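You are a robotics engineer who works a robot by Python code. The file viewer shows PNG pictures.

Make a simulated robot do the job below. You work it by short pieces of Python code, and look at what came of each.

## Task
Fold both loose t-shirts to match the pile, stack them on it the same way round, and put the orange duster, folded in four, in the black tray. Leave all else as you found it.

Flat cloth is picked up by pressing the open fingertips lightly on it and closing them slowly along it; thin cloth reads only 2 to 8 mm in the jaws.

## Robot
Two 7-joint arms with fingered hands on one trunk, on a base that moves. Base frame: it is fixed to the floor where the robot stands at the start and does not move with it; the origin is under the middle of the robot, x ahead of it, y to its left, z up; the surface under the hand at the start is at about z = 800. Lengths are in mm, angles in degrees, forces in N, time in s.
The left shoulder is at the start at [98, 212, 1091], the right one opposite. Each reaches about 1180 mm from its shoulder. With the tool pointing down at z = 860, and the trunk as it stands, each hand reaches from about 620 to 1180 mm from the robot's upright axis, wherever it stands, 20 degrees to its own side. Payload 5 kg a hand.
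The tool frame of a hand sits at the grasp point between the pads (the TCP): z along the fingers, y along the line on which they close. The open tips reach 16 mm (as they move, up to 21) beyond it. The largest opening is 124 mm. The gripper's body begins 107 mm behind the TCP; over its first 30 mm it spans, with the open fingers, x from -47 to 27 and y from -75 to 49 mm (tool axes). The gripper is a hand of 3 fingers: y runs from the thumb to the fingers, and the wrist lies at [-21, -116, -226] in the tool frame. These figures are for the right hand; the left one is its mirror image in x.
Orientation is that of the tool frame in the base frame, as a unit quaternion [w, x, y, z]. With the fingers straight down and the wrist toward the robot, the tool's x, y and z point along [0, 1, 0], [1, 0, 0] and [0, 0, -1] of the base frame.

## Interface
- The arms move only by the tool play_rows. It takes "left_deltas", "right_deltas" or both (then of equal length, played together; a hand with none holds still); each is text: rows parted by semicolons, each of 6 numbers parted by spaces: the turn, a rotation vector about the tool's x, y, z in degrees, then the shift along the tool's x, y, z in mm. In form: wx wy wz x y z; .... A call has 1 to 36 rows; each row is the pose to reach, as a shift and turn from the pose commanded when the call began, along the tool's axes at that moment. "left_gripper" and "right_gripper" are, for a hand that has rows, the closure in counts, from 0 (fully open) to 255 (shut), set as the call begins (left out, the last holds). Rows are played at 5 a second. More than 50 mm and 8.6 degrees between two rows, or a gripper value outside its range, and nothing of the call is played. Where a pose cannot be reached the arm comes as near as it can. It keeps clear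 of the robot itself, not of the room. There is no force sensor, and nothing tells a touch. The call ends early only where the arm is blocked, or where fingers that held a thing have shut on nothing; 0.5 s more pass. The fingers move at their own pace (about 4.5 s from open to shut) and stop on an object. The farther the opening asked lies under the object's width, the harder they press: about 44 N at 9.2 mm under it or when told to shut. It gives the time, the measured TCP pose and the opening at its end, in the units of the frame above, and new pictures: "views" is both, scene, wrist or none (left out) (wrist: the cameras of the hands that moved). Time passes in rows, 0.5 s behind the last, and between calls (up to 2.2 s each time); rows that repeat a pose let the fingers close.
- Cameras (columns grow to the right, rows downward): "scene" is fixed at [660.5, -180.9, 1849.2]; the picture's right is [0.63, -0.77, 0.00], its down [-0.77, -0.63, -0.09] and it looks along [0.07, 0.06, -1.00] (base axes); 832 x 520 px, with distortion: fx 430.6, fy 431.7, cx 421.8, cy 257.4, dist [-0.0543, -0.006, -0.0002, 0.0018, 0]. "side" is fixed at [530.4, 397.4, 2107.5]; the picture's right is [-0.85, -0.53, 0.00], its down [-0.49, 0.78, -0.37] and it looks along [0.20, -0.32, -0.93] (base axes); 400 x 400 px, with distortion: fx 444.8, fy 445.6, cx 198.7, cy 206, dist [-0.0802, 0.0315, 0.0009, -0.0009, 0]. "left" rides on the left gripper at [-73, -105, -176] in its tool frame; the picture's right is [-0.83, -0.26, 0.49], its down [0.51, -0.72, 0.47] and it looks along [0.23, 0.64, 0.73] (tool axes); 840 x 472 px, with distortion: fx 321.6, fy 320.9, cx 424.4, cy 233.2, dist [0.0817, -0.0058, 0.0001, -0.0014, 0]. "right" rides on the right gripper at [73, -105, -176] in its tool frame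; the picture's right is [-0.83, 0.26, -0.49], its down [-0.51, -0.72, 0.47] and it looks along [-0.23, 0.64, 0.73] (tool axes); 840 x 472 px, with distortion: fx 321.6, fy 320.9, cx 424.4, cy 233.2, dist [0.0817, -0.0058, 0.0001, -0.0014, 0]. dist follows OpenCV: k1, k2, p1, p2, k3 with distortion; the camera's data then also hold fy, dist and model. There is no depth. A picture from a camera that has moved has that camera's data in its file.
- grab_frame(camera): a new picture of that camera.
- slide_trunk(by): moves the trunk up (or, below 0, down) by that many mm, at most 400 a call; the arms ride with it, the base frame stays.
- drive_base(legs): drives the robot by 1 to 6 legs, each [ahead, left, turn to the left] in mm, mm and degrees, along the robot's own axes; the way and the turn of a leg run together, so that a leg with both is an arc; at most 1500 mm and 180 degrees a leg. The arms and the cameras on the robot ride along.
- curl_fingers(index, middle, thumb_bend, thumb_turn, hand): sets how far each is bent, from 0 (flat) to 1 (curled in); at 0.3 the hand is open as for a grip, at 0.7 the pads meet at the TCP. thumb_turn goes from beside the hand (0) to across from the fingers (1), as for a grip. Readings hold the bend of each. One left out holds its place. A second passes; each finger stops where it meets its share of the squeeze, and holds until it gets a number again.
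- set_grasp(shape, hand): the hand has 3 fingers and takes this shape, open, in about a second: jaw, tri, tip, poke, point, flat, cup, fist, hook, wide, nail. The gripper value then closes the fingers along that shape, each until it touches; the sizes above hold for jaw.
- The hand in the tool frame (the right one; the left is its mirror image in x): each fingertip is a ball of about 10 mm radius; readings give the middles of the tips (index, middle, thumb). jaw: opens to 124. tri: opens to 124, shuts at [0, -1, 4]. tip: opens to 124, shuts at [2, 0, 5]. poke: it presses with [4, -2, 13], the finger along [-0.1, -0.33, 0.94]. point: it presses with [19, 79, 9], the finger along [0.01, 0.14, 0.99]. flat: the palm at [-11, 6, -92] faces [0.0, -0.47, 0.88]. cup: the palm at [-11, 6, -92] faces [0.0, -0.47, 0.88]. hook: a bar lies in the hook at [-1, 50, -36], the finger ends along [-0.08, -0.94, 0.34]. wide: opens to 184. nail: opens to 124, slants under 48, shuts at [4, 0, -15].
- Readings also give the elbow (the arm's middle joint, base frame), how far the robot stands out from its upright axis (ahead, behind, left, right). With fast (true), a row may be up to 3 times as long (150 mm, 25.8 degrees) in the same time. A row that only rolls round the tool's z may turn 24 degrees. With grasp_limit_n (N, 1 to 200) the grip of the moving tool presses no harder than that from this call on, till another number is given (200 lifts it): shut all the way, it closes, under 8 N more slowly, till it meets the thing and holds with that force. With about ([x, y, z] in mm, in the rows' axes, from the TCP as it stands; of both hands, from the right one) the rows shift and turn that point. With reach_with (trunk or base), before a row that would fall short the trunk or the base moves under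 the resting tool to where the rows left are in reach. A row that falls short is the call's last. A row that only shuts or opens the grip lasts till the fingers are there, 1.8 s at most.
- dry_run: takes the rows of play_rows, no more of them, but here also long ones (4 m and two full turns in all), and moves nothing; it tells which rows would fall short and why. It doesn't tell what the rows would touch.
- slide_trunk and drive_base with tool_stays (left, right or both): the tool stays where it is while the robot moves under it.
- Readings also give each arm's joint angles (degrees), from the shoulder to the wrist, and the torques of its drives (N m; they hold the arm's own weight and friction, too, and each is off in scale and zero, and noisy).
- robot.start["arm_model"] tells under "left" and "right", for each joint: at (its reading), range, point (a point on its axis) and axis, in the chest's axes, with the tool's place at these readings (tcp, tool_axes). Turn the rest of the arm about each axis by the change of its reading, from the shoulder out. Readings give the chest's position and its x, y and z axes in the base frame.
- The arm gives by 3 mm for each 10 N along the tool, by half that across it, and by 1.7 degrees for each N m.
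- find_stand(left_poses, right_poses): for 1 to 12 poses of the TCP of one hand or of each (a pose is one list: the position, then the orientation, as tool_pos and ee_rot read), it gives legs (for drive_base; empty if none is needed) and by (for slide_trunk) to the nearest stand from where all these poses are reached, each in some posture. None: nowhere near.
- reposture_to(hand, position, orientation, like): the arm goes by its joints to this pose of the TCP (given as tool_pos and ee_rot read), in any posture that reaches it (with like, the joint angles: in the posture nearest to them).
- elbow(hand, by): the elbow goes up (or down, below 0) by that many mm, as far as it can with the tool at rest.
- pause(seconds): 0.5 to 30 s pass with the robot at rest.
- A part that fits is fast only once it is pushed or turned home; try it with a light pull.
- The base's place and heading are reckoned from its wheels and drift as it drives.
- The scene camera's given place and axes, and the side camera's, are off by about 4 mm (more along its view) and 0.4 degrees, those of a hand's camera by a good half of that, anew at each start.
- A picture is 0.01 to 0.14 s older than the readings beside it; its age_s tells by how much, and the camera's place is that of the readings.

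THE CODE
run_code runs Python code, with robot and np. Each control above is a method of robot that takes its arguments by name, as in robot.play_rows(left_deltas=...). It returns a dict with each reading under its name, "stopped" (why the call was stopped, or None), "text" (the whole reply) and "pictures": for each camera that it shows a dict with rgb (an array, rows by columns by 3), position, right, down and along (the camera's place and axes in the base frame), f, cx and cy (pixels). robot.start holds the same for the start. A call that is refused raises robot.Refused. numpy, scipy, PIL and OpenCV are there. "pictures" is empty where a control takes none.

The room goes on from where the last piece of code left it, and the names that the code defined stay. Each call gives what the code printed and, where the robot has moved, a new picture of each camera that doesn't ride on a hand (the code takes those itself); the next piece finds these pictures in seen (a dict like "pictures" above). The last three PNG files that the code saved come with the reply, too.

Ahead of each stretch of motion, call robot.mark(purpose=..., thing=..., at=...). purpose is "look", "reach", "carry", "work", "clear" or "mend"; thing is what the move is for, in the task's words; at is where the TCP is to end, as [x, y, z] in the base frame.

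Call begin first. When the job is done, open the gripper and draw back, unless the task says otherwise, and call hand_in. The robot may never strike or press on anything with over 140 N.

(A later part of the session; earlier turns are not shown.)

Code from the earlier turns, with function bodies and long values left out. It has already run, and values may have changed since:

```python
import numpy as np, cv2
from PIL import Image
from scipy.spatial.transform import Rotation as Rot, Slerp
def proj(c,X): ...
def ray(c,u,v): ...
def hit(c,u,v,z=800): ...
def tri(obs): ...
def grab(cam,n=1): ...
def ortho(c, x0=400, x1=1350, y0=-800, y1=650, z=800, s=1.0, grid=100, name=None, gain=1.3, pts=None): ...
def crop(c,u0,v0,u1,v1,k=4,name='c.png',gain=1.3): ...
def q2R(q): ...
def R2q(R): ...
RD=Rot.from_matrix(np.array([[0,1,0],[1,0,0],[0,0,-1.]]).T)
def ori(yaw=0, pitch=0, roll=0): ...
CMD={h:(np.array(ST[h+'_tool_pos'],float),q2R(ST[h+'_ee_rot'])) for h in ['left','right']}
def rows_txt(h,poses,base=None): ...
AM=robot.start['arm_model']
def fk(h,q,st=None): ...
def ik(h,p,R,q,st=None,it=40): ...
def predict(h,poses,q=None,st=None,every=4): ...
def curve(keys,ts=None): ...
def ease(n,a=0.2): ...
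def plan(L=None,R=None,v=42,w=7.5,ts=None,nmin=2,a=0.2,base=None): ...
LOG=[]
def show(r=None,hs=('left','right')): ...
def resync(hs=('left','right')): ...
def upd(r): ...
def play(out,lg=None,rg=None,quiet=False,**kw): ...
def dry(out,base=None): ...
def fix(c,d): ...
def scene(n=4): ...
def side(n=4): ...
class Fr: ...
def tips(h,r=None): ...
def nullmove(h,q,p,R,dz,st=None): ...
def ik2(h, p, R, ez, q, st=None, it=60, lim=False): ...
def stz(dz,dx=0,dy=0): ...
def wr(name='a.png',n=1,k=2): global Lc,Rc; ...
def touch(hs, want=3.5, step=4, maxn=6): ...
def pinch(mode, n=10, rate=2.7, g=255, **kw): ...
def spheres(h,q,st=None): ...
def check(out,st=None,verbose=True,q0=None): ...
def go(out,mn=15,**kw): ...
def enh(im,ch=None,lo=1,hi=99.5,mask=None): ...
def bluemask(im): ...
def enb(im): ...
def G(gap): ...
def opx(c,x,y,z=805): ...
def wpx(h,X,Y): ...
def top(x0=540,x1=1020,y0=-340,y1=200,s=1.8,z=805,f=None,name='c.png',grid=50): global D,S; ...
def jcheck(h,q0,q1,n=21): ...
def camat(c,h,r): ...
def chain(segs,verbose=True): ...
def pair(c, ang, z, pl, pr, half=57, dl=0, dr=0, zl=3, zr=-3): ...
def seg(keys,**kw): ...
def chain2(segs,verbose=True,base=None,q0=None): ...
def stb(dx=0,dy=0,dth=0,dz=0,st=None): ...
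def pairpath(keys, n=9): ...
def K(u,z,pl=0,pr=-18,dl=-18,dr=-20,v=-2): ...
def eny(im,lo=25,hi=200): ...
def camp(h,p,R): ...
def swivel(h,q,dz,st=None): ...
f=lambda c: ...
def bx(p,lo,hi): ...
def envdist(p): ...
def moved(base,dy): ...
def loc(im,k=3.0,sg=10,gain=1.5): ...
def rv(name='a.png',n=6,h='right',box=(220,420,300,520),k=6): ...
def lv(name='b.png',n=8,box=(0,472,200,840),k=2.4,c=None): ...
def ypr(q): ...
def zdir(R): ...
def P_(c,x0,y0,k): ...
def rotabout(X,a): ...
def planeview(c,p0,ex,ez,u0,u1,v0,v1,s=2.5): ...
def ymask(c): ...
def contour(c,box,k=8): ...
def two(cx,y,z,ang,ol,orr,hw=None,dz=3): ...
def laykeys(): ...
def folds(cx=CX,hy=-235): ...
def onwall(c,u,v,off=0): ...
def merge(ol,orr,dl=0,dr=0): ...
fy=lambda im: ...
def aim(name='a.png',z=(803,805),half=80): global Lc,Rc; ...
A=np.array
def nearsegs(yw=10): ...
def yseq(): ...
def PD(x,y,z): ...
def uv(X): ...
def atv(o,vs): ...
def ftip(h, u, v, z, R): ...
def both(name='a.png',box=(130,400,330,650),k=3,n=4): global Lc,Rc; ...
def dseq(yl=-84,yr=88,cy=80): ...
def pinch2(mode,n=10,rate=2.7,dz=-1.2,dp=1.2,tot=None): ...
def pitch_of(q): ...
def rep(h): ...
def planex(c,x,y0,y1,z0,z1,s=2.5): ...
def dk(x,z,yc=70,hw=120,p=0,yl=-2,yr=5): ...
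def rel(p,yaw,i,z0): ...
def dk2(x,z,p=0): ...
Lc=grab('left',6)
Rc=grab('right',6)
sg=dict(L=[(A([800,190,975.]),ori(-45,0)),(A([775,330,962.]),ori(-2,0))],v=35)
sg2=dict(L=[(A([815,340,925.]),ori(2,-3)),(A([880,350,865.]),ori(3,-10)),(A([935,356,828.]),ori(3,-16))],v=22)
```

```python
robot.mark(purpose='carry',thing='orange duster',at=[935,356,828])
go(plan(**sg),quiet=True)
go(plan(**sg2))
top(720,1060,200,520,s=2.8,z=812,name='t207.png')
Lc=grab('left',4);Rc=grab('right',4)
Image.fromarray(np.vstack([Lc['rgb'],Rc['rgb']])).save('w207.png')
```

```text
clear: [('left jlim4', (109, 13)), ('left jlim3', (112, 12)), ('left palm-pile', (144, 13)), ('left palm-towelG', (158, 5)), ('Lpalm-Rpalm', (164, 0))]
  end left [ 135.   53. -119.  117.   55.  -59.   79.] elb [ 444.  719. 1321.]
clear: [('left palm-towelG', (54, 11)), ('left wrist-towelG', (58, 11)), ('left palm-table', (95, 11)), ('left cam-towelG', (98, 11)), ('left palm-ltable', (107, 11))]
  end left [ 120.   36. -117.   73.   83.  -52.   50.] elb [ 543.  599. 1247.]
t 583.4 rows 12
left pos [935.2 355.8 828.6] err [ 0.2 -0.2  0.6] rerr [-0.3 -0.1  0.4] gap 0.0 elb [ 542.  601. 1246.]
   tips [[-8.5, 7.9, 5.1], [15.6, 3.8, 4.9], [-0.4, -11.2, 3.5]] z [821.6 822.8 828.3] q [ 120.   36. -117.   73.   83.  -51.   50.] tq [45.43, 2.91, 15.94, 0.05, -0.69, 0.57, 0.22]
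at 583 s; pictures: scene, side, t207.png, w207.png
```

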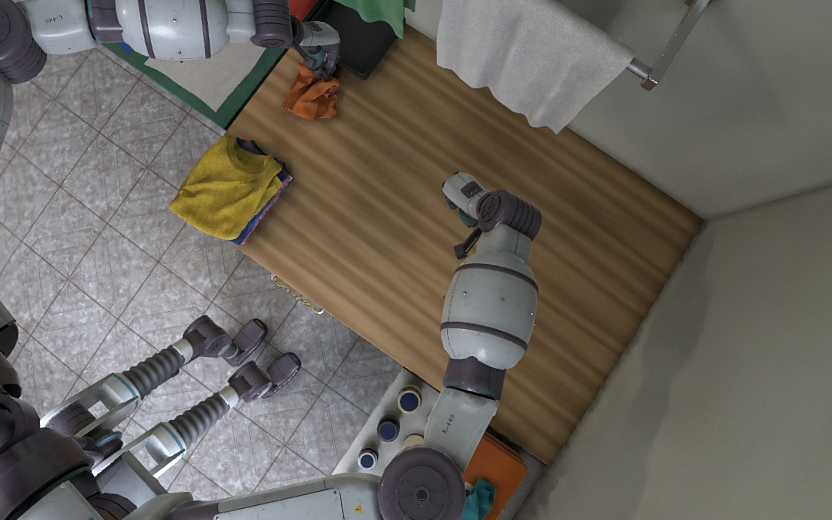

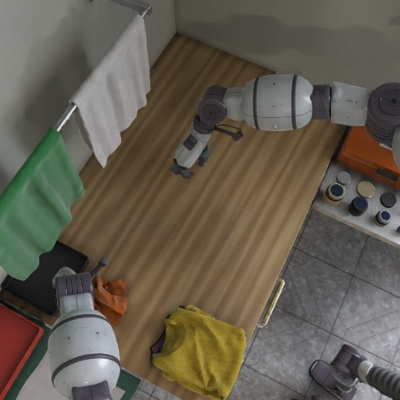

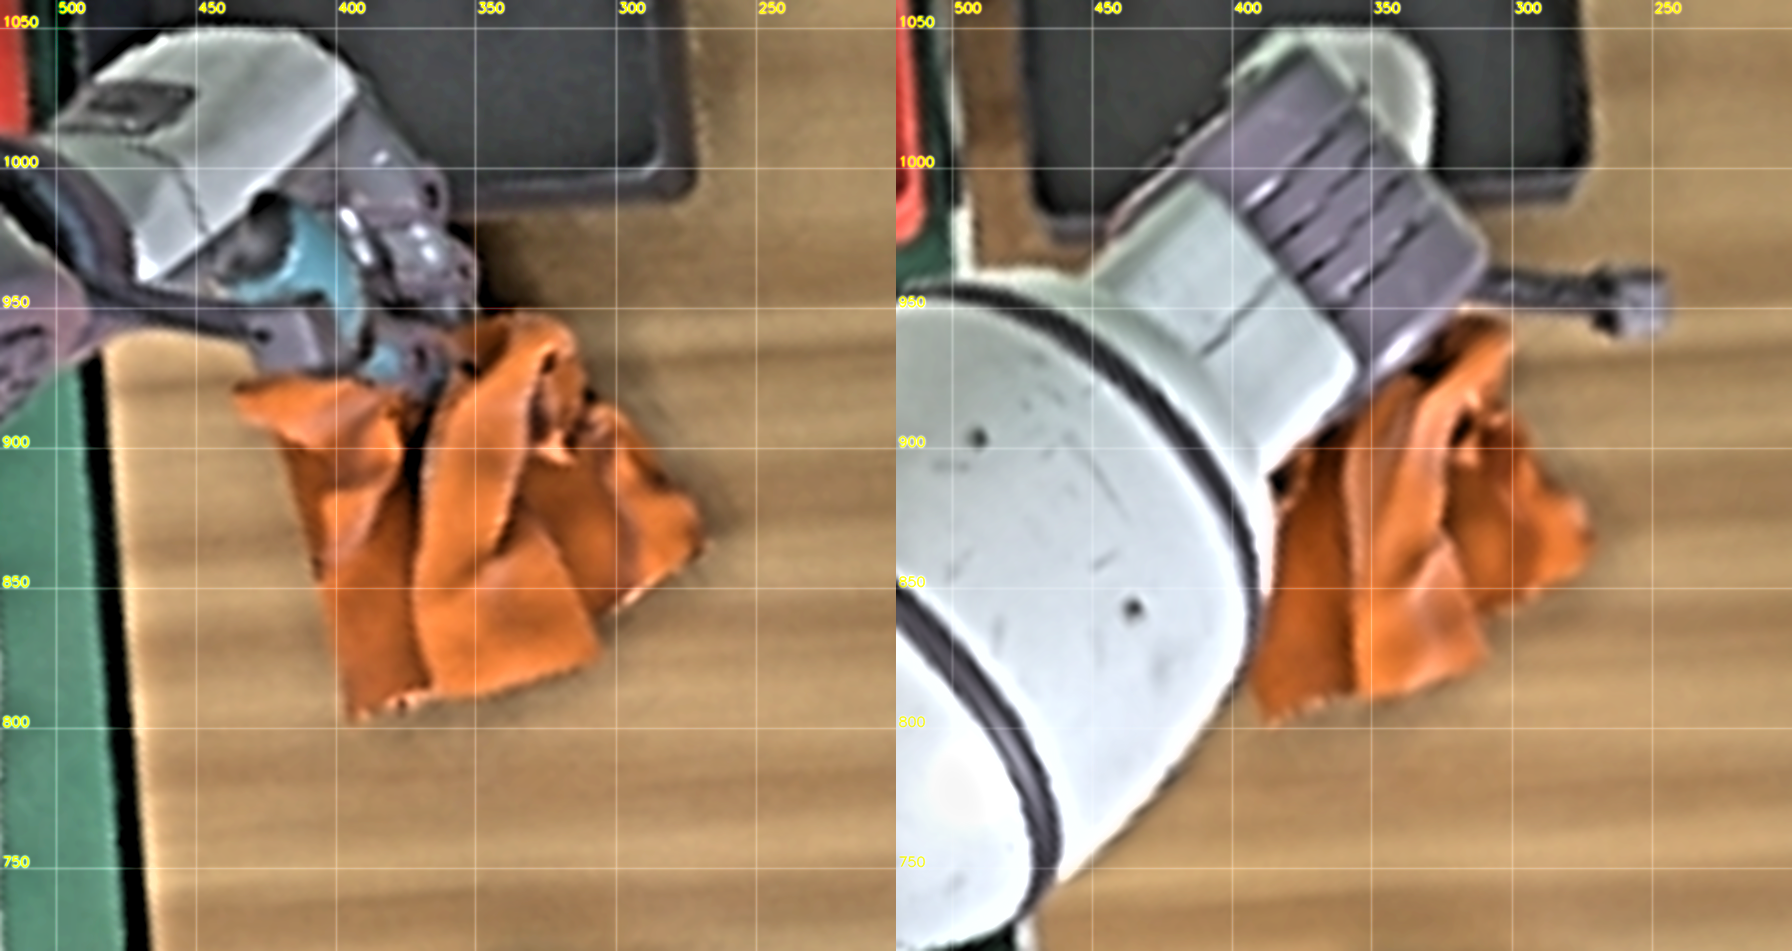

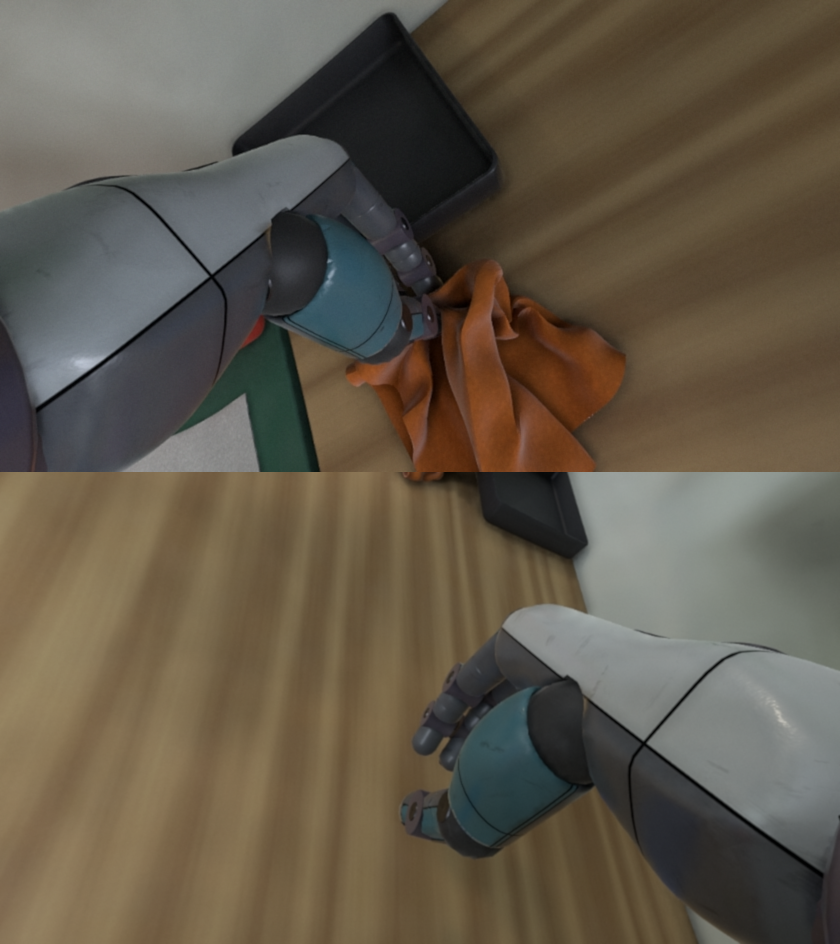

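```python
def ypr(R):
    M=(RD.inv()*Rot.identity()); 
    # R = Rz(yaw)*RD*Rx(-p)*Ry(r);  RD*Rx*Ry = Rb_y(-p)*Rb_x(r)*RD
    e=(R*RD.inv()).as_euler('ZYX',degrees=True); return np.round([e[0],-e[1],e[2]]).astype(int)
print(ypr(ori(20,30,10)))
for r in LOG[-72:]:
    print(round(r['clock']),'L',np.round(r['left_tool_pos']).astype(int),ypr(q2R(r['left_ee_rot'])),round(r['left_finger_gap']),'R',np.round(r['right_tool_pos']).astype(int),ypr(q2R(r['right_ee_rot'])),round(r['right_finger_gap']),np.round(r['robot x, y, heading']).astype(int),round(r['chest position'][2]))
```

```text
[20 30 10]
392 L [ 742 -249  819] [-86  -1   0] 34 R [ 864 -237  811] [94  4  0] 33 [-34  92   0] 1252
392 L [ 742 -249  819] [-86  -1   0] 35 R [ 863 -237  811] [94  4  0] 34 [-34  92   0] 1252
394 L [ 741 -232  820] [-86  -1   0] 0 R [ 864 -221  810] [94  4  0] 0 [-34  92   0] 1251
396 L [ 739 -216  860] [-86   4   0] 0 R [ 860 -205  851] [94 -2  0] 0 [-34  92   0] 1250
401 L [720 119 862] [-86  30   0] 0 R [841 128 850] [ 94 -33   0] 0 [-34  92   0] 1252
410 L [719 178 886] [-86  10   0] 32 R [839 179 876] [ 94 -12   0] 29 [-34  92   0] 1251
414 L [840 -24 854] [-88 -12   0] 38 R [725 -28 847] [91 12  0] 36 [-34  92   0] 1251
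415 L [842 -30 826] [-88 -12   0] 38 R [727 -33 819] [91 12  0] 36 [-34  92   0] 1252
416 L [842 -31 823] [-88 -12   0] 38 R [726 -33 817] [91 12  0] 36 [-34  92   0] 1252
416 L [841 -31 823] [-88 -12   0] 37 R [727 -33 816] [91 12  0] 36 [-34  92   0] 1252
419 L [841 -13 822] [-88 -12   0] 0 R [727 -16 816] [91 12  0] 0 [-34  92   0] 1252
421 L [840  27 888] [-89  -9   0] 0 R [725  24 883] [91  8  0] 0 [-34  92   0] 1252
429 L [ 725  391 1108] [-13   0   0] 0 R [ 735  280 1102] [166 -18   0] 0 [-34  92   0] 1251
434 L [ 590  379 1022] [-13   0   0] 0 R [ 602  267 1016] [166 -18   0] 0 [-34  92   0] 1252
443 L [494 365 907] [-13   0   0] 0 R [504 253 901] [166 -18   0] 0 [-34  92   0] 1251
451 L [486 366 966] [-13 -10   0] 27 R [498 250 960] [166 -18   0] 30 [-34  92   0] 1252
456 L [619 445 922] [-80  25   0] 36 R [721 132 965] [70  0  0] 30 [-34  92   0] 1251
458 L [596 484 861] [-84  25   0] 36 R [643 182 879] [95 20  0] 30 [-34  92   0] 1251
461 L [604 434 871] [-84  25   0] 36 R [658 189 933] [95 20  0] 30 [-34  92   0] 1251
468 L [603 434 872] [-84  25   0] 36 R [652 236 942] [ 95 -16   0] 30 [-34  92   0] 1251
473 L [603 434 871] [-84  25   0] 36 R [652 238 941] [ 95 -16   0] 30 [-34  92   0] 1252
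477 L [736 440 950] [-68   3   0] 25 R [761 236 950] [74  0  0] 27 [-34  92   0] 1251
479 L [826 472 951] [-72   3   0] 25 R [839 267 950] [71  0  0] 27 [ 30 170  -4] 1251
481 L [908 437 836] [-72   4   0] 25 R [918 281 830] [70  4  0] 27 [ 30 170  -4] 1251
482 L [909 436 819] [-72   3   0] 25 R [920 276 813] [70  3  0] 27 [ 30 170  -4] 1250
482 L [909 436 818] [-72   3   0] 26 R [920 276 810] [70  3  0] 27 [ 30 170  -4] 1251
483 L [909 436 818] [-72   2   0] 26 R [920 276 810] [70  3  0] 27 [ 30 170  -4] 1251
485 L [912 426 817] [-72   3   0] 0 R [924 287 809] [70  2  0] 0 [ 30 170  -4] 1251
486 L [908 426 844] [-72   3   0] 0 R [920 287 838] [70  2  0] 0 [ 30 170  -4] 1252
490 L [910 419 819] [-72   3   0] 28 R [918 291 811] [70  3  0] 27 [ 30 170  -4] 1252
490 L [910 419 818] [-72   2   0] 28 R [917 290 810] [70  2  0] 27 [ 30 170  -4] 1252
491 L [910 419 818] [-72   2   0] 27 R [918 291 810] [70  2  0] 27 [ 30 170  -4] 1252
493 L [913 408 818] [-72   4   0] 0 R [922 302 809] [70  4  0] 0 [ 30 170  -4] 1252
495 L [914 411 833] [-72   4   0] 0 R [922 299 824] [70  4  0] 0 [ 30 170  -4] 1252
498 L [895 451 850] [-72   0   0] 26 R [912 303 826] [70  0  0] 28 [ 30 170  -4] 1252
499 L [894 451 850] [-72   0   0] 26 R [921 312 809] [70  0  0] 27 [ 30 170  -4] 1252
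500 L [894 451 850] [-72   0   0] 26 R [921 312 809] [70  0  0] 25 [ 30 170  -4] 1251
500 L [894 451 850] [-72   0   0] 26 R [921 313 809] [70 -1  0] 26 [ 30 170  -4] 1251
501 L [894 451 850] [-72   0   0] 26 R [921 312 806] [70  0  0] 14 [ 30 170  -4] 1251
503 L [894 451 850] [-72   0   0] 26 R [922 312 808] [70 -1  0] 0 [ 30 170  -4] 1251
505 L [895 452 850] [-72   0   0] 26 R [915 281 843] [70  0  0] 0 [ 30 170  -4] 1251
507 L [894 452 850] [-72   0   0] 26 R [904 300 832] [27  0  0] 54 [ 30 170  -4] 1250
508 L [894 451 850] [-72   0   0] 26 R [911 301 810] [27  0  0] 54 [ 30 170  -4] 1252
511 L [894 451 850] [-72   0   0] 26 R [892 292 810] [27  0  0] 0 [ 30 170  -4] 1252
514 L [900 408 846] [-8  0  0] 51 R [900 214 855] [18  0  0] 0 [ 30 170  -4] 1251
515 L [903 411 817] [-2  0  0] 52 R [899 214 855] [18  0  0] 0 [ 30 170  -4] 1251
516 L [904 411 816] [-2  0  0] 53 R [899 214 855] [18  0  0] 0 [ 30 170  -4] 1251
519 L [882 412 817] [-2  0  0] 0 R [899 214 855] [18  0  0] 0 [ 30 170  -4] 1252
520 L [881 412 860] [-3  0  0] 0 R [900 215 855] [18  0  0] 0 [ 30 170  -4] 1251
524 L [ 879  220 1113] [-3  0  0] 0 R [ 885  -11 1107] [6 0 0] 0 [ 30 170  -4] 1251
530 L [698 190 876] [-2  0  0] 0 R [702 -50 870] [5 0 0] 0 [ 30 170  -4] 1251
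532 L [790 171 843] [-5 12  0] 0 R [768 -60 836] [-3 12  0] 0 [ 30 170  -4] 1251
534 L [790 171 827] [-4 22  0] 0 R [772 -62 821] [-2 22  0] 0 [ 30 170  -4] 1252
538 L [822 169 872] [-4 -2  0] 54 R [804 -64 865] [-2 -2  0] 55 [ 30 170  -4] 1250
540 L [740 168 846] [-4  1  0] 28 R [726 -61 839] [-3  1  0] 27 [ 30 170  -4] 1252
541 L [735 164 818] [-4  1  0] 28 R [720 -58 811] [-3  0  0] 27 [ 30 170  -4] 1252
541 L [735 165 816] [-4  1  0] 28 R [720 -58 811] [-3  0  0] 28 [ 30 170  -4] 1252
544 L [746 164 817] [-4  0  0] 0 R [731 -57 810] [-3  0  0] 0 [ 30 170  -4] 1252
546 L [754 164 852] [-4  0  0] 0 R [739 -59 844] [-3  0  0] 0 [ 30 170  -4] 1252
548 L [868 165 986] [-2  0  0] 0 R [869 -58 978] [1 0 0] 0 [ 30 170  -4] 1252
553 L [749 165 845] [-2  0  0] 0 R [751 -58 836] [1 0 0] 0 [ 30 170  -4] 1252
558 L [746 165 840] [-2  0  0] 0 R [746 -58 832] [1 0 0] 0 [ 30 170  -4] 1252
560 L [684 153 827] [-2  5  0] 0 R [685 -70 818] [1 5 0] 0 [ 30 170  -4] 1251
561 L [662 153 830] [-2  4  0] 26 R [662 -62 821] [1 6 0] 27 [ 30 170  -4] 1251
565 L [741  48 891] [-88   0   0] 56 R [ 870 -130  864] [70 -8  0] 27 [ 30 170  -4] 1252
566 L [733  42 820] [-89   0   0] 56 R [ 870 -130  863] [70 -8  0] 27 [ 30 170  -4] 1252
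567 L [733  42 817] [-89   0   0] 57 R [ 870 -130  864] [70 -8  0] 27 [ 30 170  -4] 1252
567 L [733  42 817] [-89   0   0] 57 R [ 870 -130  864] [70 -8  0] 27 [ 30 170  -4] 1252
573 L [733  41 818] [-89   0   0] 0 R [ 870 -130  864] [70 -8  0] 27 [ 30 170  -4] 1252
575 L [744  55 966] [-85   0   0] 0 R [ 871 -130  864] [70 -8  0] 27 [ 30 170  -4] 1251
580 L [775 330 962] [-2  0  0] 0 R [ 870 -131  864] [70 -8  0] 27 [ 30 170  -4] 1251
583 L [935 356 829] [  3 -16   0] 0 R [ 870 -130  864] [70 -8  0] 27 [ 30 170  -4] 1252
at 583 s; pictures: none, as the robot has not moved
```

```python
for r in LOG[:148]:
    pl=ypr(q2R(r['left_ee_rot'])); pr=ypr(q2R(r['right_ee_rot']))
    if max(abs(pl[1]),abs(pr[1]),abs(pl[2]),abs(pr[2]))>36 or max(r['left_tool_pos'][2],r['right_tool_pos'][2])>1150:
        print(round(r['clock']),'L',np.round(r['left_tool_pos']).astype(int),pl,round(r['left_finger_gap']),'R',np.round(r['right_tool_pos']).astype(int),pr,round(r['right_finger_gap']),np.round(r['robot x, y, heading']).astype(int),round(r['chest position'][2]),np.round(r['right_elbow']).astype(int))
```

```text
23 L [837  30 847] [ 5 42  0] 0 R [ 897 -252  828] [ 0 29  0] 0 [-36  90   0] 1102 [ 318 -518 1005]
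24 L [838  29 848] [ 5 42  0] 0 R [ 897 -252  828] [ 0 29  0] 0 [-36  90   0] 1101 [ 318 -518 1004]
26 L [820  28 844] [ 5 41  0] 0 R [ 899 -252  827] [ 0 28  0] 0 [-36  90   0] 1101 [ 322 -516 1006]
28 L [806  27 854] [ 5 39  0] 44 R [ 887 -254  835] [ 0 27  0] 46 [-36  90   0] 1101 [ 316 -521 1012]
206 L [ 701  169 1130] [-92  46   0] 56 R [642 -65 986] [68 -4  0] 38 [-36  90   0] 1253 [ 330 -499 1222]
208 L [ 701  168 1129] [-92  46   0] 56 R [642 -66 985] [68 -3  0] 38 [-36  90   0] 1253 [ 326 -435 1027]
210 L [ 700  270 1129] [-92  46   0] 56 R [641  36 986] [68 -4  0] 38 [-34 192   0] 1253 [ 326 -334 1028]
215 L [ 700  269 1129] [-92  46   0] 56 R [ 812 -486  960] [-25   0   0] 43 [-34 192   0] 1254 [ 270 -406 1083]
217 L [ 700  269 1129] [-92  46   0] 56 R [ 818 -485  912] [-86   1   0] 24 [-34 192   0] 1253 [ 352 -331 1062]
220 L [ 700  269 1129] [-92  46   0] 56 R [ 815 -476  846] [-86   1   0] 30 [-34 192   0] 1252 [ 346 -321 1036]
224 L [ 700  269 1129] [-92  46   0] 56 R [ 816 -479  846] [-86   1   0] 0 [-34 192   0] 1252 [ 346 -321 1037]
225 L [ 700  269 1129] [-92  46   0] 56 R [ 803 -471  921] [-86   1   0] 0 [-34 192   0] 1254 [ 339 -340 1057]
231 L [ 700  269 1129] [-92  46   0] 56 R [ 809  -61 1400] [25 35  0] 0 [-34 192   0] 1252 [ 398 -323 1162]
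239 L [ 815   87 1268] [-10   0 -78] 40 R [ 810  -62 1400] [70 35  0] 0 [-34 192   0] 1253 [ 445 -265 1199]
241 L [ 802    1 1250] [-10   0 -78] 36 R [ 810  -62 1400] [70 35  0] 0 [-34 192   0] 1252 [ 446 -264 1199]
246 L [ 802    1 1250] [-10   0 -78] 0 R [ 810  -62 1400] [70 35  0] 0 [-34 192   0] 1252 [ 446 -264 1199]
249 L [ 810   94 1400] [-10  25 -20] 0 R [ 810  -58 1346] [35 28  0] 0 [-34 192   0] 1253 [ 395 -323 1151]
253 L [ 810   94 1400] [-10  25 -20] 0 R [ 810  -59 1346] [35 28  0] 0 [-34 192   0] 1251 [ 352 -380 1221]
255 L [ 810   59 1410] [-10  25 -20] 0 R [ 810  -51 1300] [20 15 40] 0 [-34 192   0] 1253 [ 364 -364 1185]
260 L [ 810   59 1410] [-10  25 -20] 0 R [ 800 -141 1120] [10  0 70] 47 [-34 192   0] 1253 [ 292 -389 1077]
261 L [ 810   59 1410] [-10  25 -20] 0 R [ 800 -141 1120] [10  0 70] 47 [-34 192   0] 1253 [ 292 -389 1078]
266 L [ 810   59 1410] [-10  25 -20] 0 R [ 696   92 1151] [ 52 -18 -52] 48 [-34 192   0] 1253 [ 440 -276 1230]
268 L [ 810   60 1410] [-10  25 -20] 0 R [ 737   60 1115] [ 52 -18 -52] 48 [-34 192   0] 1253 [ 426 -296 1208]
274 L [ 810   59 1410] [-10  25 -20] 0 R [ 733   56 1117] [ 52 -18 -52] 0 [-34 192   0] 1253 [ 423 -300 1209]
277 L [ 877  101 1316] [-42  15  -5] 0 R [ 674 -101 1310] [80  0 -5] 0 [-34 192   0] 1254 [ 348 -383 1262]
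278 L [ 878  101 1315] [-42  15  -5] 0 R [ 674 -101 1310] [80  0 -5] 0 [-34 192   0] 1254 [ 349 -382 1262]
282 L [ 877  103 1316] [-42  15  -5] 0 R [ 674  -99 1311] [80  0 -5] 0 [ 28 188  -9] 1251 [ 365 -409 1266]
286 L [ 933  182 1247] [-80   5  25] 0 R [ 650  167 1242] [91  0 10] 0 [ 28 188  -9] 1251 [ 488 -264 1246]
287 L [ 933  182 1247] [-80   5  25] 0 R [ 650  167 1242] [92  0 10] 0 [ 28 188  -9] 1251 [ 488 -264 1246]
at 583 s; pictures: none, as the robot has not moved
```

```python
for yl,(yr,pr,rr) in [(40,(80,0,-75)),(30,(70,-10,-70)),(20,(60,0,-80)),(10,(90,-10,-85)),(0,(100,0,-80))]:
    RL=ori(yl,10); pL=A([830,130,1130.]); cA=pL+ori(yl,0).apply([35,-15,140]); RR=ori(yr,pr,rr); pR=cA-zdir(RR)*85
    print(yl,(yr,pr,rr),cA.round(),zdir(RR).round(2),pR.round())
    sg=dict(L=[(A([890,330,930.]),ori(5,-5)),(A([850,230,1070.]),ori(yl*.6,5)),(pL,RL)],R=[(A([820,-100,900.]),ori(70,-5,-20)),(A([740,-10,970.]),ori(yr,pr,rr*.7)),(pR,RR)])
    s3=dict(R=[(cA+zdir(RR)*8,RR)])
    chain2([sg,s3])
```

```text
40 (80, 0, -75) [796. 147. 990.] [ 0.95 -0.17 -0.26] [ 715.  161. 1012.]
clear: [('right elbow-rrail', (14, 7)), ('right jlim4', (47, 13)), ('left palm-towelG', (56, 2)), ('left wrist-towelG', (68, 0)), ('left jlim6', (73, 15))]
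  end left [ 142.   17. -112.   95.   72.  -97.  118.] elb [ 552.  454. 1431.]
  end right [100.  40. -95. 131.  -8. -60.   6.] elb [ 438. -354. 1129.]
clear: [('right jlim4', (65, 0)), ('right palm-pile', (105, 2)), ('right cam-table', (136, 2)), ('right elbow-rrail', (138, 0)), ('Lpalm-Rpalm', (144, 2))]
  end right [101.  40. -95. 119.  -8. -49.   8.] elb [ 443. -350. 1130.]
30 (70, -10, -70) [800. 153. 990.] [ 0.86 -0.38 -0.34] [ 726.  185. 1019.]
clear: [('right elbow-rrail', (34, 6)), ('left palm-towelG', (56, 2)), ('right jlim4', (56, 11)), ('left wrist-towelG', (68, 0)), ('left jlim6', (97, 15))]
  end left [ 143.   20. -112.   99.   68.  -91.  111.] elb [ 546.  480. 1432.]
  end right [ 118.   27. -107.  127.   11.  -77.   14.] elb [ 516. -265. 1244.]
clear: [('right jlim4', (79, 0)), ('right palm-pile', (101, 2)), ('Lwrist-Rfore', (104, 1)), ('right cam-pile', (128, 0)), ('Lwrist-Rwrist', (134, 2))]
  end right [ 117.   30. -109.  117.    8.  -64.   12.] elb [ 503. -288. 1233.]
20 (60, 0, -80) [804. 158. 990.] [ 0.85 -0.49 -0.17] [ 731.  200. 1005.]
clear: [('right elbow-rrail', (28, 6)), ('right cam-pile', (48, 17)), ('right jlim4', (54, 11)), ('left palm-towelG', (57, 2)), ('left wrist-towelG', (66, 0))]
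  end left [ 143.   23. -112.  103.   65.  -84.  104.] elb [ 539.  507. 1430.]
  end right [ 108.   22. -106.  123.   -9.  -91.   18.] elb [ 529. -221. 1164.]
clear: [('right cam-pile', (52, 0)), ('right palm-pile', (77, 2)), ('right jlim4', (93, 0)), ('right wrist-pile', (104, 1)), ('right cam-table', (120, 2))]
  end right [ 109.   27. -107.  115.  -10.  -79.   20.] elb [ 513. -259. 1174.]
10 (90, -10, -85) [809. 162. 990.] [ 1.   -0.02 -0.09] [724. 163. 997.]
clear: [('right elbow-rrail', (11, 9)), ('right jlim4', (56, 14)), ('left palm-towelG', (57, 2)), ('left wrist-towelG', (66, 0)), ('right elbow-red', (82, 10))]
  end left [ 143.   27. -112.  105.   62.  -77.   97.] elb [ 532.  533. 1426.]
  end right [ 96.  44. -94. 129. -14. -46.  -9.] elb [ 411. -375. 1106.]
clear: [('right jlim4', (77, 0)), ('right palm-pile', (92, 2)), ('right cam-table', (124, 2)), ('right elbow-rrail', (133, 0)), ('right elbow-teal', (134, 0))]
  end right [ 98.  40. -92. 116. -12. -37.  -7.] elb [ 434. -353. 1114.]
0 (100, 0, -80) [815. 165. 990.] [ 0.97  0.17 -0.17] [ 733.  150. 1005.]
clear: [('right elbow-rrail', (1, 11)), ('left palm-towelG', (57, 3)), ('right elbow-toolbox', (59, 18)), ('right elbow-red', (60, 12)), ('right elbow-teal', (61, 18))]
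  end left [ 143.   30. -111.  106.   61.  -70.   89.] elb [ 525.  558. 1419.]
  end right [ 76.  47. -68. 126.  10. -25. -31.] elb [ 337. -395. 1025.]
clear: [('right elbow-toolbox', (64, 0)), ('right elbow-teal', (71, 0)), ('right elbow-shelf', (83, 0)), ('right jlim4', (90, 0)), ('right palm-pile', (110, 2))]
  end right [ 82.  41. -72. 112.  14. -18. -33.] elb [ 389. -358. 1035.]
at 583 s; pictures: none, as the robot has not moved
```

```python
def two(c,ang,z,half,toe=30,p=15,roll=0,dz=3.5,toeR=None,pR=None):
    # c: middle; ang: direction from right hand to left hand; both hands face ang-90
    d=A([np.cos(np.radians(ang)),np.sin(np.radians(ang))]); c=A(c,float)
    return (np.r_[c+half*d,z+dz],ori(ang-90-toe,p,-roll)),(np.r_[c-half*d,z-dz],ori(ang-90+(toe if toeR is None else toeR),p if pR is None else pR,roll))
def pipe(bm=None):
    S=[]
    RL=ori(30,10); pL=A([830,130,1130.]); cA=pL+ori(30,0).apply([35,-15,140]); RR=ori(70,-10,-70)
    S.append(dict(L=[(A([890,330,930.]),ori(5,-5)),(A([850,230,1070.]),ori(18,5)),(pL,RL)],R=[(A([820,-80,900.]),ori(70,-8,-20)),(A([750,30,970.]),ori(70,-10,-50)),(cA-zdir(RR)*85,RR)]))
    if bm: S.append(bm)
    S.append(dict(R=[(cA+zdir(RR)*8,RR)]))
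    S.append(dict(L=[(A([850,260,1160.]),ori(10,10,-20)),(A([830,300,1050.]),ori(-10,0,-70))],R=[(A([800,100,1100.]),ori(60,5,-45)),(A([800,80,1260.]),ori(50,25,-20))]))
    S.append(dict(L=[(A([805,110,995.]),ori(-10,0,-70))]))
    S.append(seg([two((770,70),120,1130,135,30,20)]))
    S.append(seg([two((700,0),135,1080,135,30,10)]))
    S.append(seg([two((860,150),135,945,135,30,5)]))
    S.append(seg([two((750,40),135,830,135,30,25)]))
    S.append(seg([two((770,60),90,900,100,15,0),two((800,90),45,813,57,15,0,6)]))
    S.append(seg([two((800,90),45,960,57,20,0,6),two((780,340),90,960,57,20,5,6)]))
    S.append(seg([two((930,370),90,890,57,20,15,6),two((1040,378),90,865,57,20,22,6),two((1120,378),90,828,57,20,22,6)]))
    return S
o=chain2(pipe()); print(chain2.ms)
```

```text
clear: [('left palm-towelG', (57, 2)), ('right elbow-rrail', (59, 5)), ('right jlim4', (62, 10)), ('left wrist-towelG', (70, 0)), ('left jlim6', (97, 13))]
  end left [ 143.   20. -112.   99.   68.  -91.  111.] elb [ 546.  480. 1432.]
  end right [ 121.   27. -109.  127.   11.  -76.   16.] elb [ 517. -261. 1260.]
clear: [('right jlim4', (79, 0)), ('Lwrist-Rfore', (99, 1)), ('right palm-pile', (101, 2)), ('right cam-pile', (128, 0)), ('Lcam-Rfore', (132, 2))]
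  end right [ 119.   30. -111.  117.    8.  -64.   15.] elb [ 506. -283. 1248.]
clear: [('right elbow-rrail', (76, 14)), ('left jlim5', (76, 14)), ('right jlim4', (100, 5)), ('left jlim1', (103, 2)), ('left jlim6', (107, 0))]
  end left [ 95.  63. -77.  96. 145. -26.   7.] elb [ 380.  768. 1158.]
  end right [131.  49. -87. 113.  65. -45.  24.] elb [ 397. -403. 1330.]
clear: [('left jlim5', (80, 0)), ('left wrist-pile', (95, 5)), ('left palm-pile', (112, 5)), ('left fore-pile', (114, 5)), ('left palm-towelG', (122, 0))]
  end left [104.  49. -96. 101. 136.  -4.  20.] elb [ 472.  689. 1164.]
clear: [('left ik', (-5086, 12)), ('left jlim3', (0, 4)), ('left jlim1', (0, 6)), ('right elbow-rrail', (43, 9)), ('Lpalm-Rpalm', (96, 6))]
  end left [ 170.   -7. -147.  144.  164.    5.   40.] elb [ 419.  274. 1602.]
  end right [115.  53. -81.  91. 120. -48. -37.] elb [ 378. -429. 1240.]
clear: [('left ik', (-5085, 0)), ('left jlim1', (0, 0)), ('right elbow-rrail', (43, 2)), ('right fore-rrail', (94, 4)), ('left palm-pile', (132, 0))]
  end left [ 170.    6. -131.  131.   77.  -67.  138.] elb [ 426.  377. 1610.]
  end right [114.  54. -81.  87. 124. -64. -52.] elb [ 375. -431. 1232.]
clear: [('left jlim3', (0, 3)), ('left jlim1', (1, 0)), ('right palm-towelW', (13, 7)), ('right wrist-towelW', (19, 7)), ('right elbow-rrail', (52, 0))]
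  end left [ 153.   22. -147.  118.   55.  -55.  126.] elb [ 509.  511. 1485.]
  end right [109.  23. -85.  52. 119. -62. -60.] elb [ 526. -234. 1184.]
clear: [('left jlim3', (0, 0)), ('right palm-towelW', (27, 0)), ('right wrist-towelW', (32, 0)), ('left palm-pile', (56, 3)), ('right palm-table', (77, 5))]
  end left [ 136.   -3. -147.  123.   41.  -89.  162.] elb [ 574.  300. 1368.]
  end right [ 88.  43. -72.  69. 134. -54. -82.] elb [ 396. -372. 1070.]
clear: [('left jlim3', (0, 2)), ('Lcam-Rcam', (14, 18)), ('right elbow-rrail', (48, 5)), ('left palm-pile', (63, 0)), ('Lpalm-Rpalm', (65, 18))]
  end left [ 124.   26. -128.   82.  128.  -22.  -25.] elb [ 570.  531. 1275.]
  end right [102.  36. -98. 108.  35. -82. 109.] elb [ 462. -326. 1131.]
clear: [('left jlim3', (0, 14)), ('Lcam-Rcam', (16, 0)), ('Lpalm-Rpalm', (66, 12)), ('Lcam-Rwrist', (80, 0)), ('Lpalm-Rcam', (81, 0))]
  end left [ 154.   57. -147.  113.   64.  -24.   58.] elb [ 382.  749. 1386.]
  end right [112.  22. -93. 102.  48. -61.  69.] elb [ 532. -225. 1201.]
clear: [('right ik', (-194, 10)), ('left jlim3', (0, 0)), ('right wrist-towelG', (32, 9)), ('right jlim2', (33, 9)), ('left palm-ltable', (37, 10))]
  end left [ 114.   29. -135.   39.   29.   17.   95.] elb [ 561.  553. 1194.]
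  end right [ 99. -14. -92.  11.  92. -14.  -2.] elb [ 531.   78. 1104.]
[57, 79, 76, 80, -5086, -5085, 0, 0, 0, 0, -194]
at 583 s; pictures: none, as the robot has not moved
```

```python
robot.mark(purpose='mend',thing='orange duster',at=[830,130,1130])
go(plan(**pipe()[0],v=38),rg=G(40))
Lc=grab('left',4);Rc=grab('right',4); S=scene()
Image.fromarray(np.vstack([Lc['rgb'],Rc['rgb']])).save('w208.png')
```

```text
clear: [('left palm-towelG', (57, 2)), ('right elbow-rrail', (59, 5)), ('right jlim4', (62, 10)), ('left wrist-towelG', (70, 0)), ('left jlim6', (97, 13))]
  end left [ 143.   20. -112.   99.   68.  -91.  111.] elb [ 546.  480. 1432.]
  end right [ 121.   27. -109.  127.   11.  -76.   16.] elb [ 517. -261. 1260.]
t 586.8 rows 14
left pos [ 829.1  130.2 1131.1] err [-0.9  0.2  1.1] rerr [ 0.2 -0.2  0.3] gap 0.0 elb [ 546.  483. 1431.]
   tips [[-8.5, 7.9, 5.1], [15.6, 3.8, 4.9], [-0.4, -11.2, 3.5]] z [1127.4 1126.9 1125.8] q [ 143.   20. -112.  100.   68.  -91.  111.] tq [40.39, 4.68, 16.57, -2.89, -1.91, -0.41, 0.17]
right pos [ 726.9  184.3 1018.1] err [ 0.7 -0.6 -0.5] rerr [0.  0.2 0.3] gap 39.5 elb [ 517. -263. 1257.]
   tips [[7.4, 28.3, 5.8], [-16.1, 29.7, 5.4], [0.1, -31.0, 3.4]] z [1004.5 1026.1 1022.1] q [ 121.   27. -109.  127.   12.  -76.   16.] tq [37.24, -1.45, 13.03, -1.36, -1.45, -0.52, 0.09]
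at 588 s; pictures: scene, side, w208.png
```

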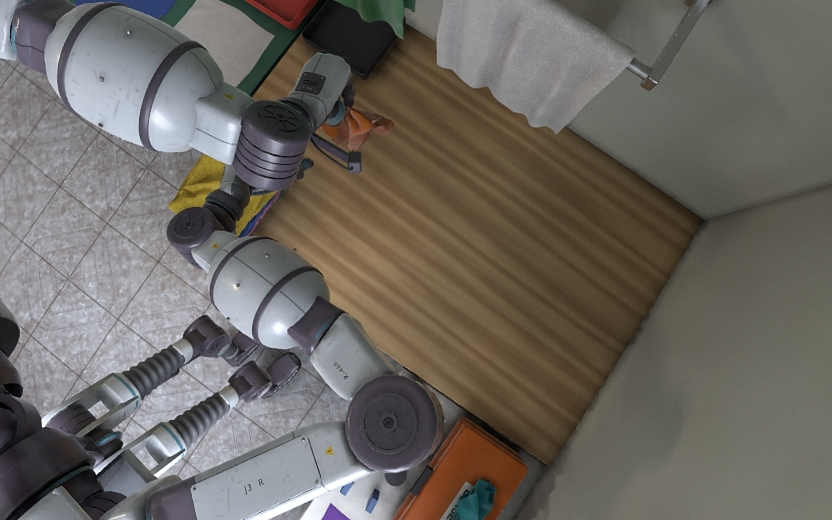

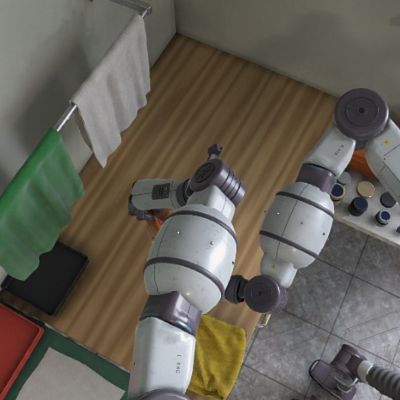

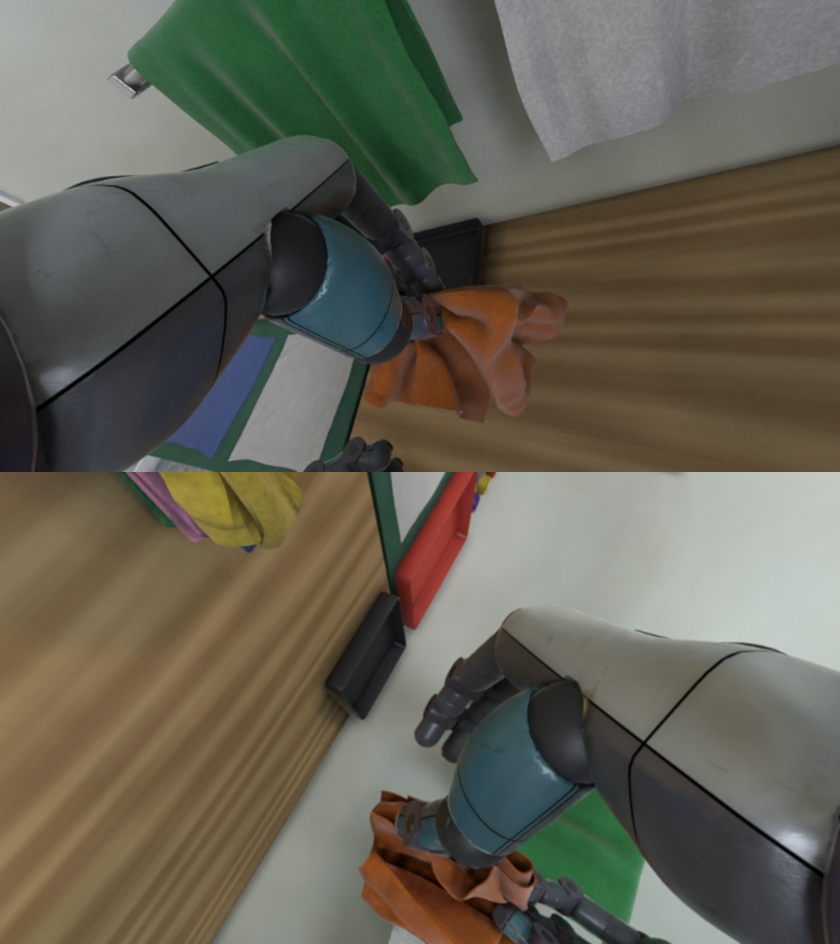

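```python
Lc=grab('left',8);Rc=grab('right',8)
Image.fromarray(loc(cv2.resize(Lc['rgb'][270:450,350:580],None,fx=5,fy=5,interpolation=cv2.INTER_CUBIC),1,25,1.4)).save('l209.png')
Image.fromarray(loc(cv2.resize(Rc['rgb'][290:472,340:560],None,fx=6,fy=6,interpolation=cv2.INTER_CUBIC),1,25,1.4)).save('r209.png')
```

```text
at 588 s; pictures: l209.png, r209.png
```

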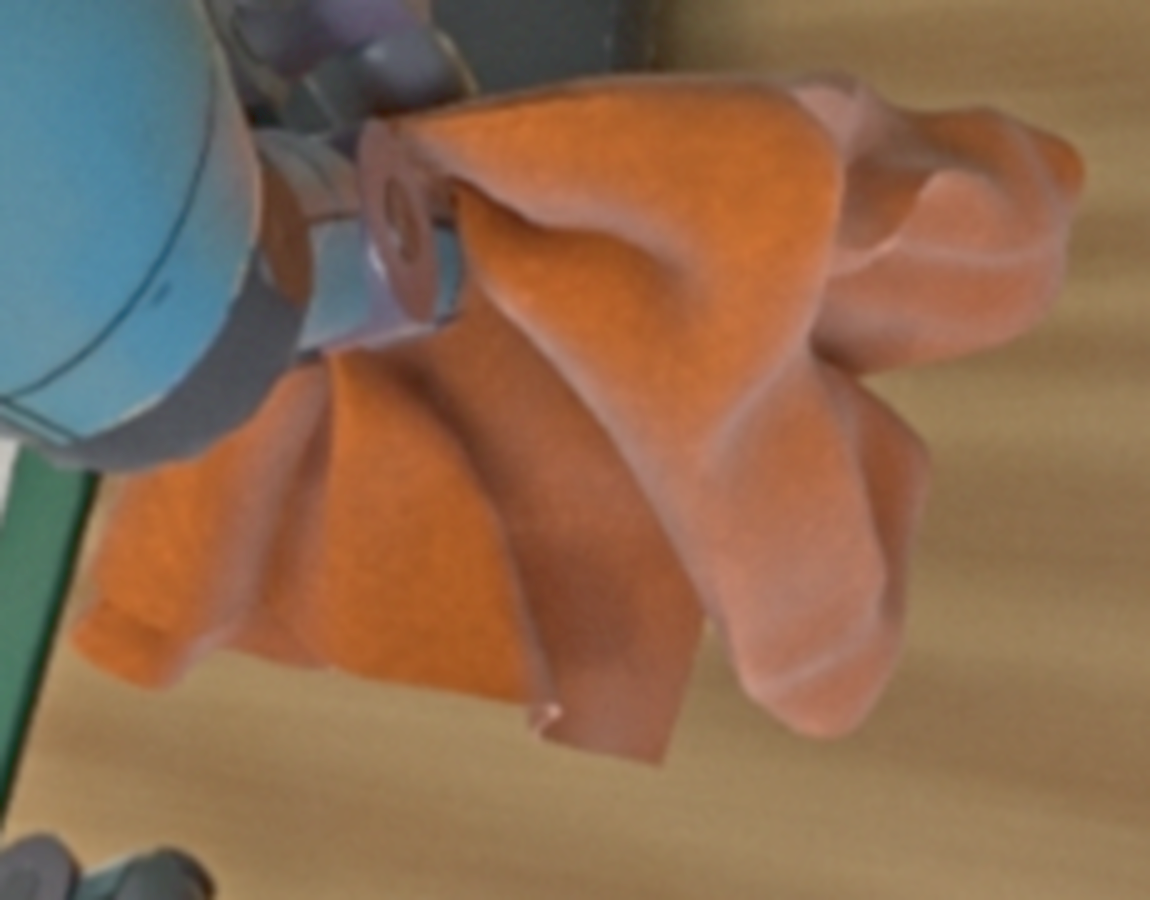

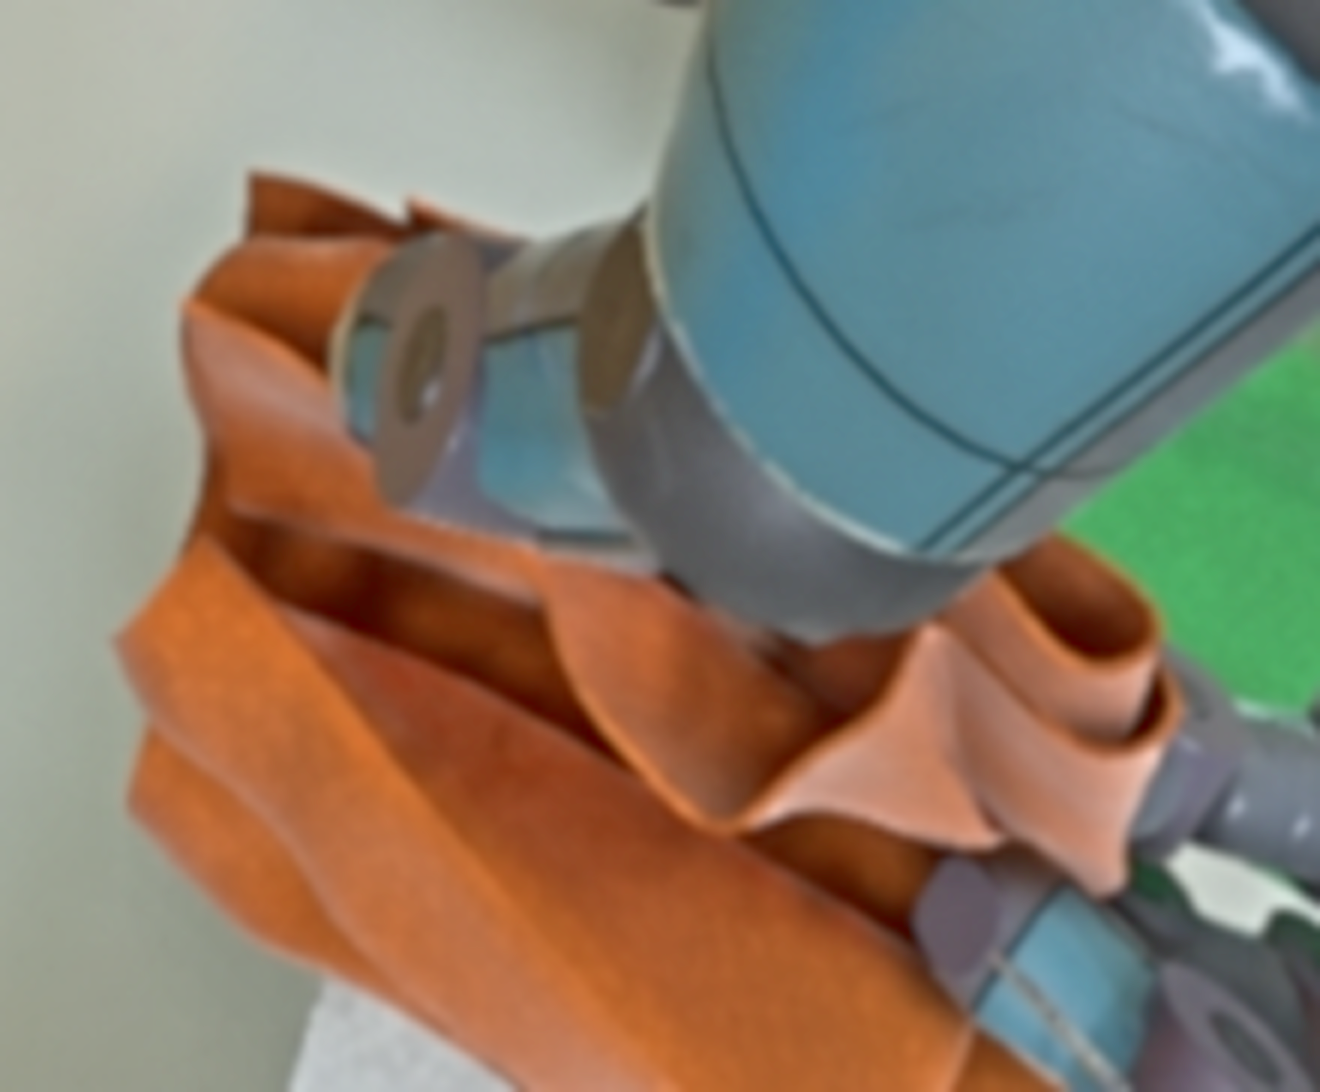

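```python
pl=P_(Lc,350,270,5); pr=P_(Rc,340,290,6)
for nm,uv in dict(a=(190,300),b=(230,510),c=(252,172),d=(410,200),e=(115,640),f=(130,800),g=(205,535)).items():
    for l in [(662,762),(545,725),(830,738)]:
        X,e=tri([pl(*l),pr(*uv)]); 
        if max(e)<8: print(nm,uv,l,X.round(),np.round(e,1), CMD['right'][1].inv().apply(X-CMD['right'][0]).round())
im=np.ascontiguousarray(loc(cv2.resize(Rc['rgb'][290:472,340:560],None,fx=6,fy=6,interpolation=cv2.INTER_CUBIC),1,25,1.4))
for l,col in (((662,762),(255,0,0)),((545,725),(0,0,255)),((830,738),(0,255,0)),((705,615),(255,255,0))):
    c,u,v=pl(*l); d=ray(c,u,v)
    for z in range(960,1100,10):
        X=c['position']+d*(z-c['position'][2])/d[2]; q=proj(Rc,X); q=(int((q[0]-340+.5)*6),int((q[1]-290+.5)*6)); cv2.circle(im,q,3,col,-1)
        if z%20==0: cv2.putText(im,str(z),(q[0]+4,q[1]-4),0,.45,col,1)
Image.fromarray(im).save('r210.png')
```

```text
a (190, 300) (662, 762) [786. 145. 991.] [0.2 0.2] [  4. -12.  76.]
b (230, 510) (662, 762) [ 783.  130. 1011.] [4.9 4.9] [-12. -30.  72.]
b (230, 510) (830, 738) [ 794.  119. 1005.] [6.9 6.9] [-11. -36.  88.]
c (252, 172) (662, 762) [788. 156. 986.] [7.6 7.6] [ 8. -0. 75.]
c (252, 172) (545, 725) [788. 165. 991.] [2.8 2.8] [ 3.  7. 69.]
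d (410, 200) (545, 725) [ 786.  165. 1008.] [5.2 5.2] [-12.   3.  62.]
e (115, 640) (830, 738) [ 793.  109. 1004.] [3. 3.] [ -8. -45.  91.]
f (130, 800) (830, 738) [ 789.  100. 1016.] [7.1 7.1] [-19. -57.  88.]
g (205, 535) (662, 762) [ 783.  128. 1011.] [6.9 6.9] [-12. -32.  73.]
g (205, 535) (830, 738) [ 794.  117. 1005.] [4.8 4.8] [-10. -38.  89.]
at 588 s; pictures: r210.png
```

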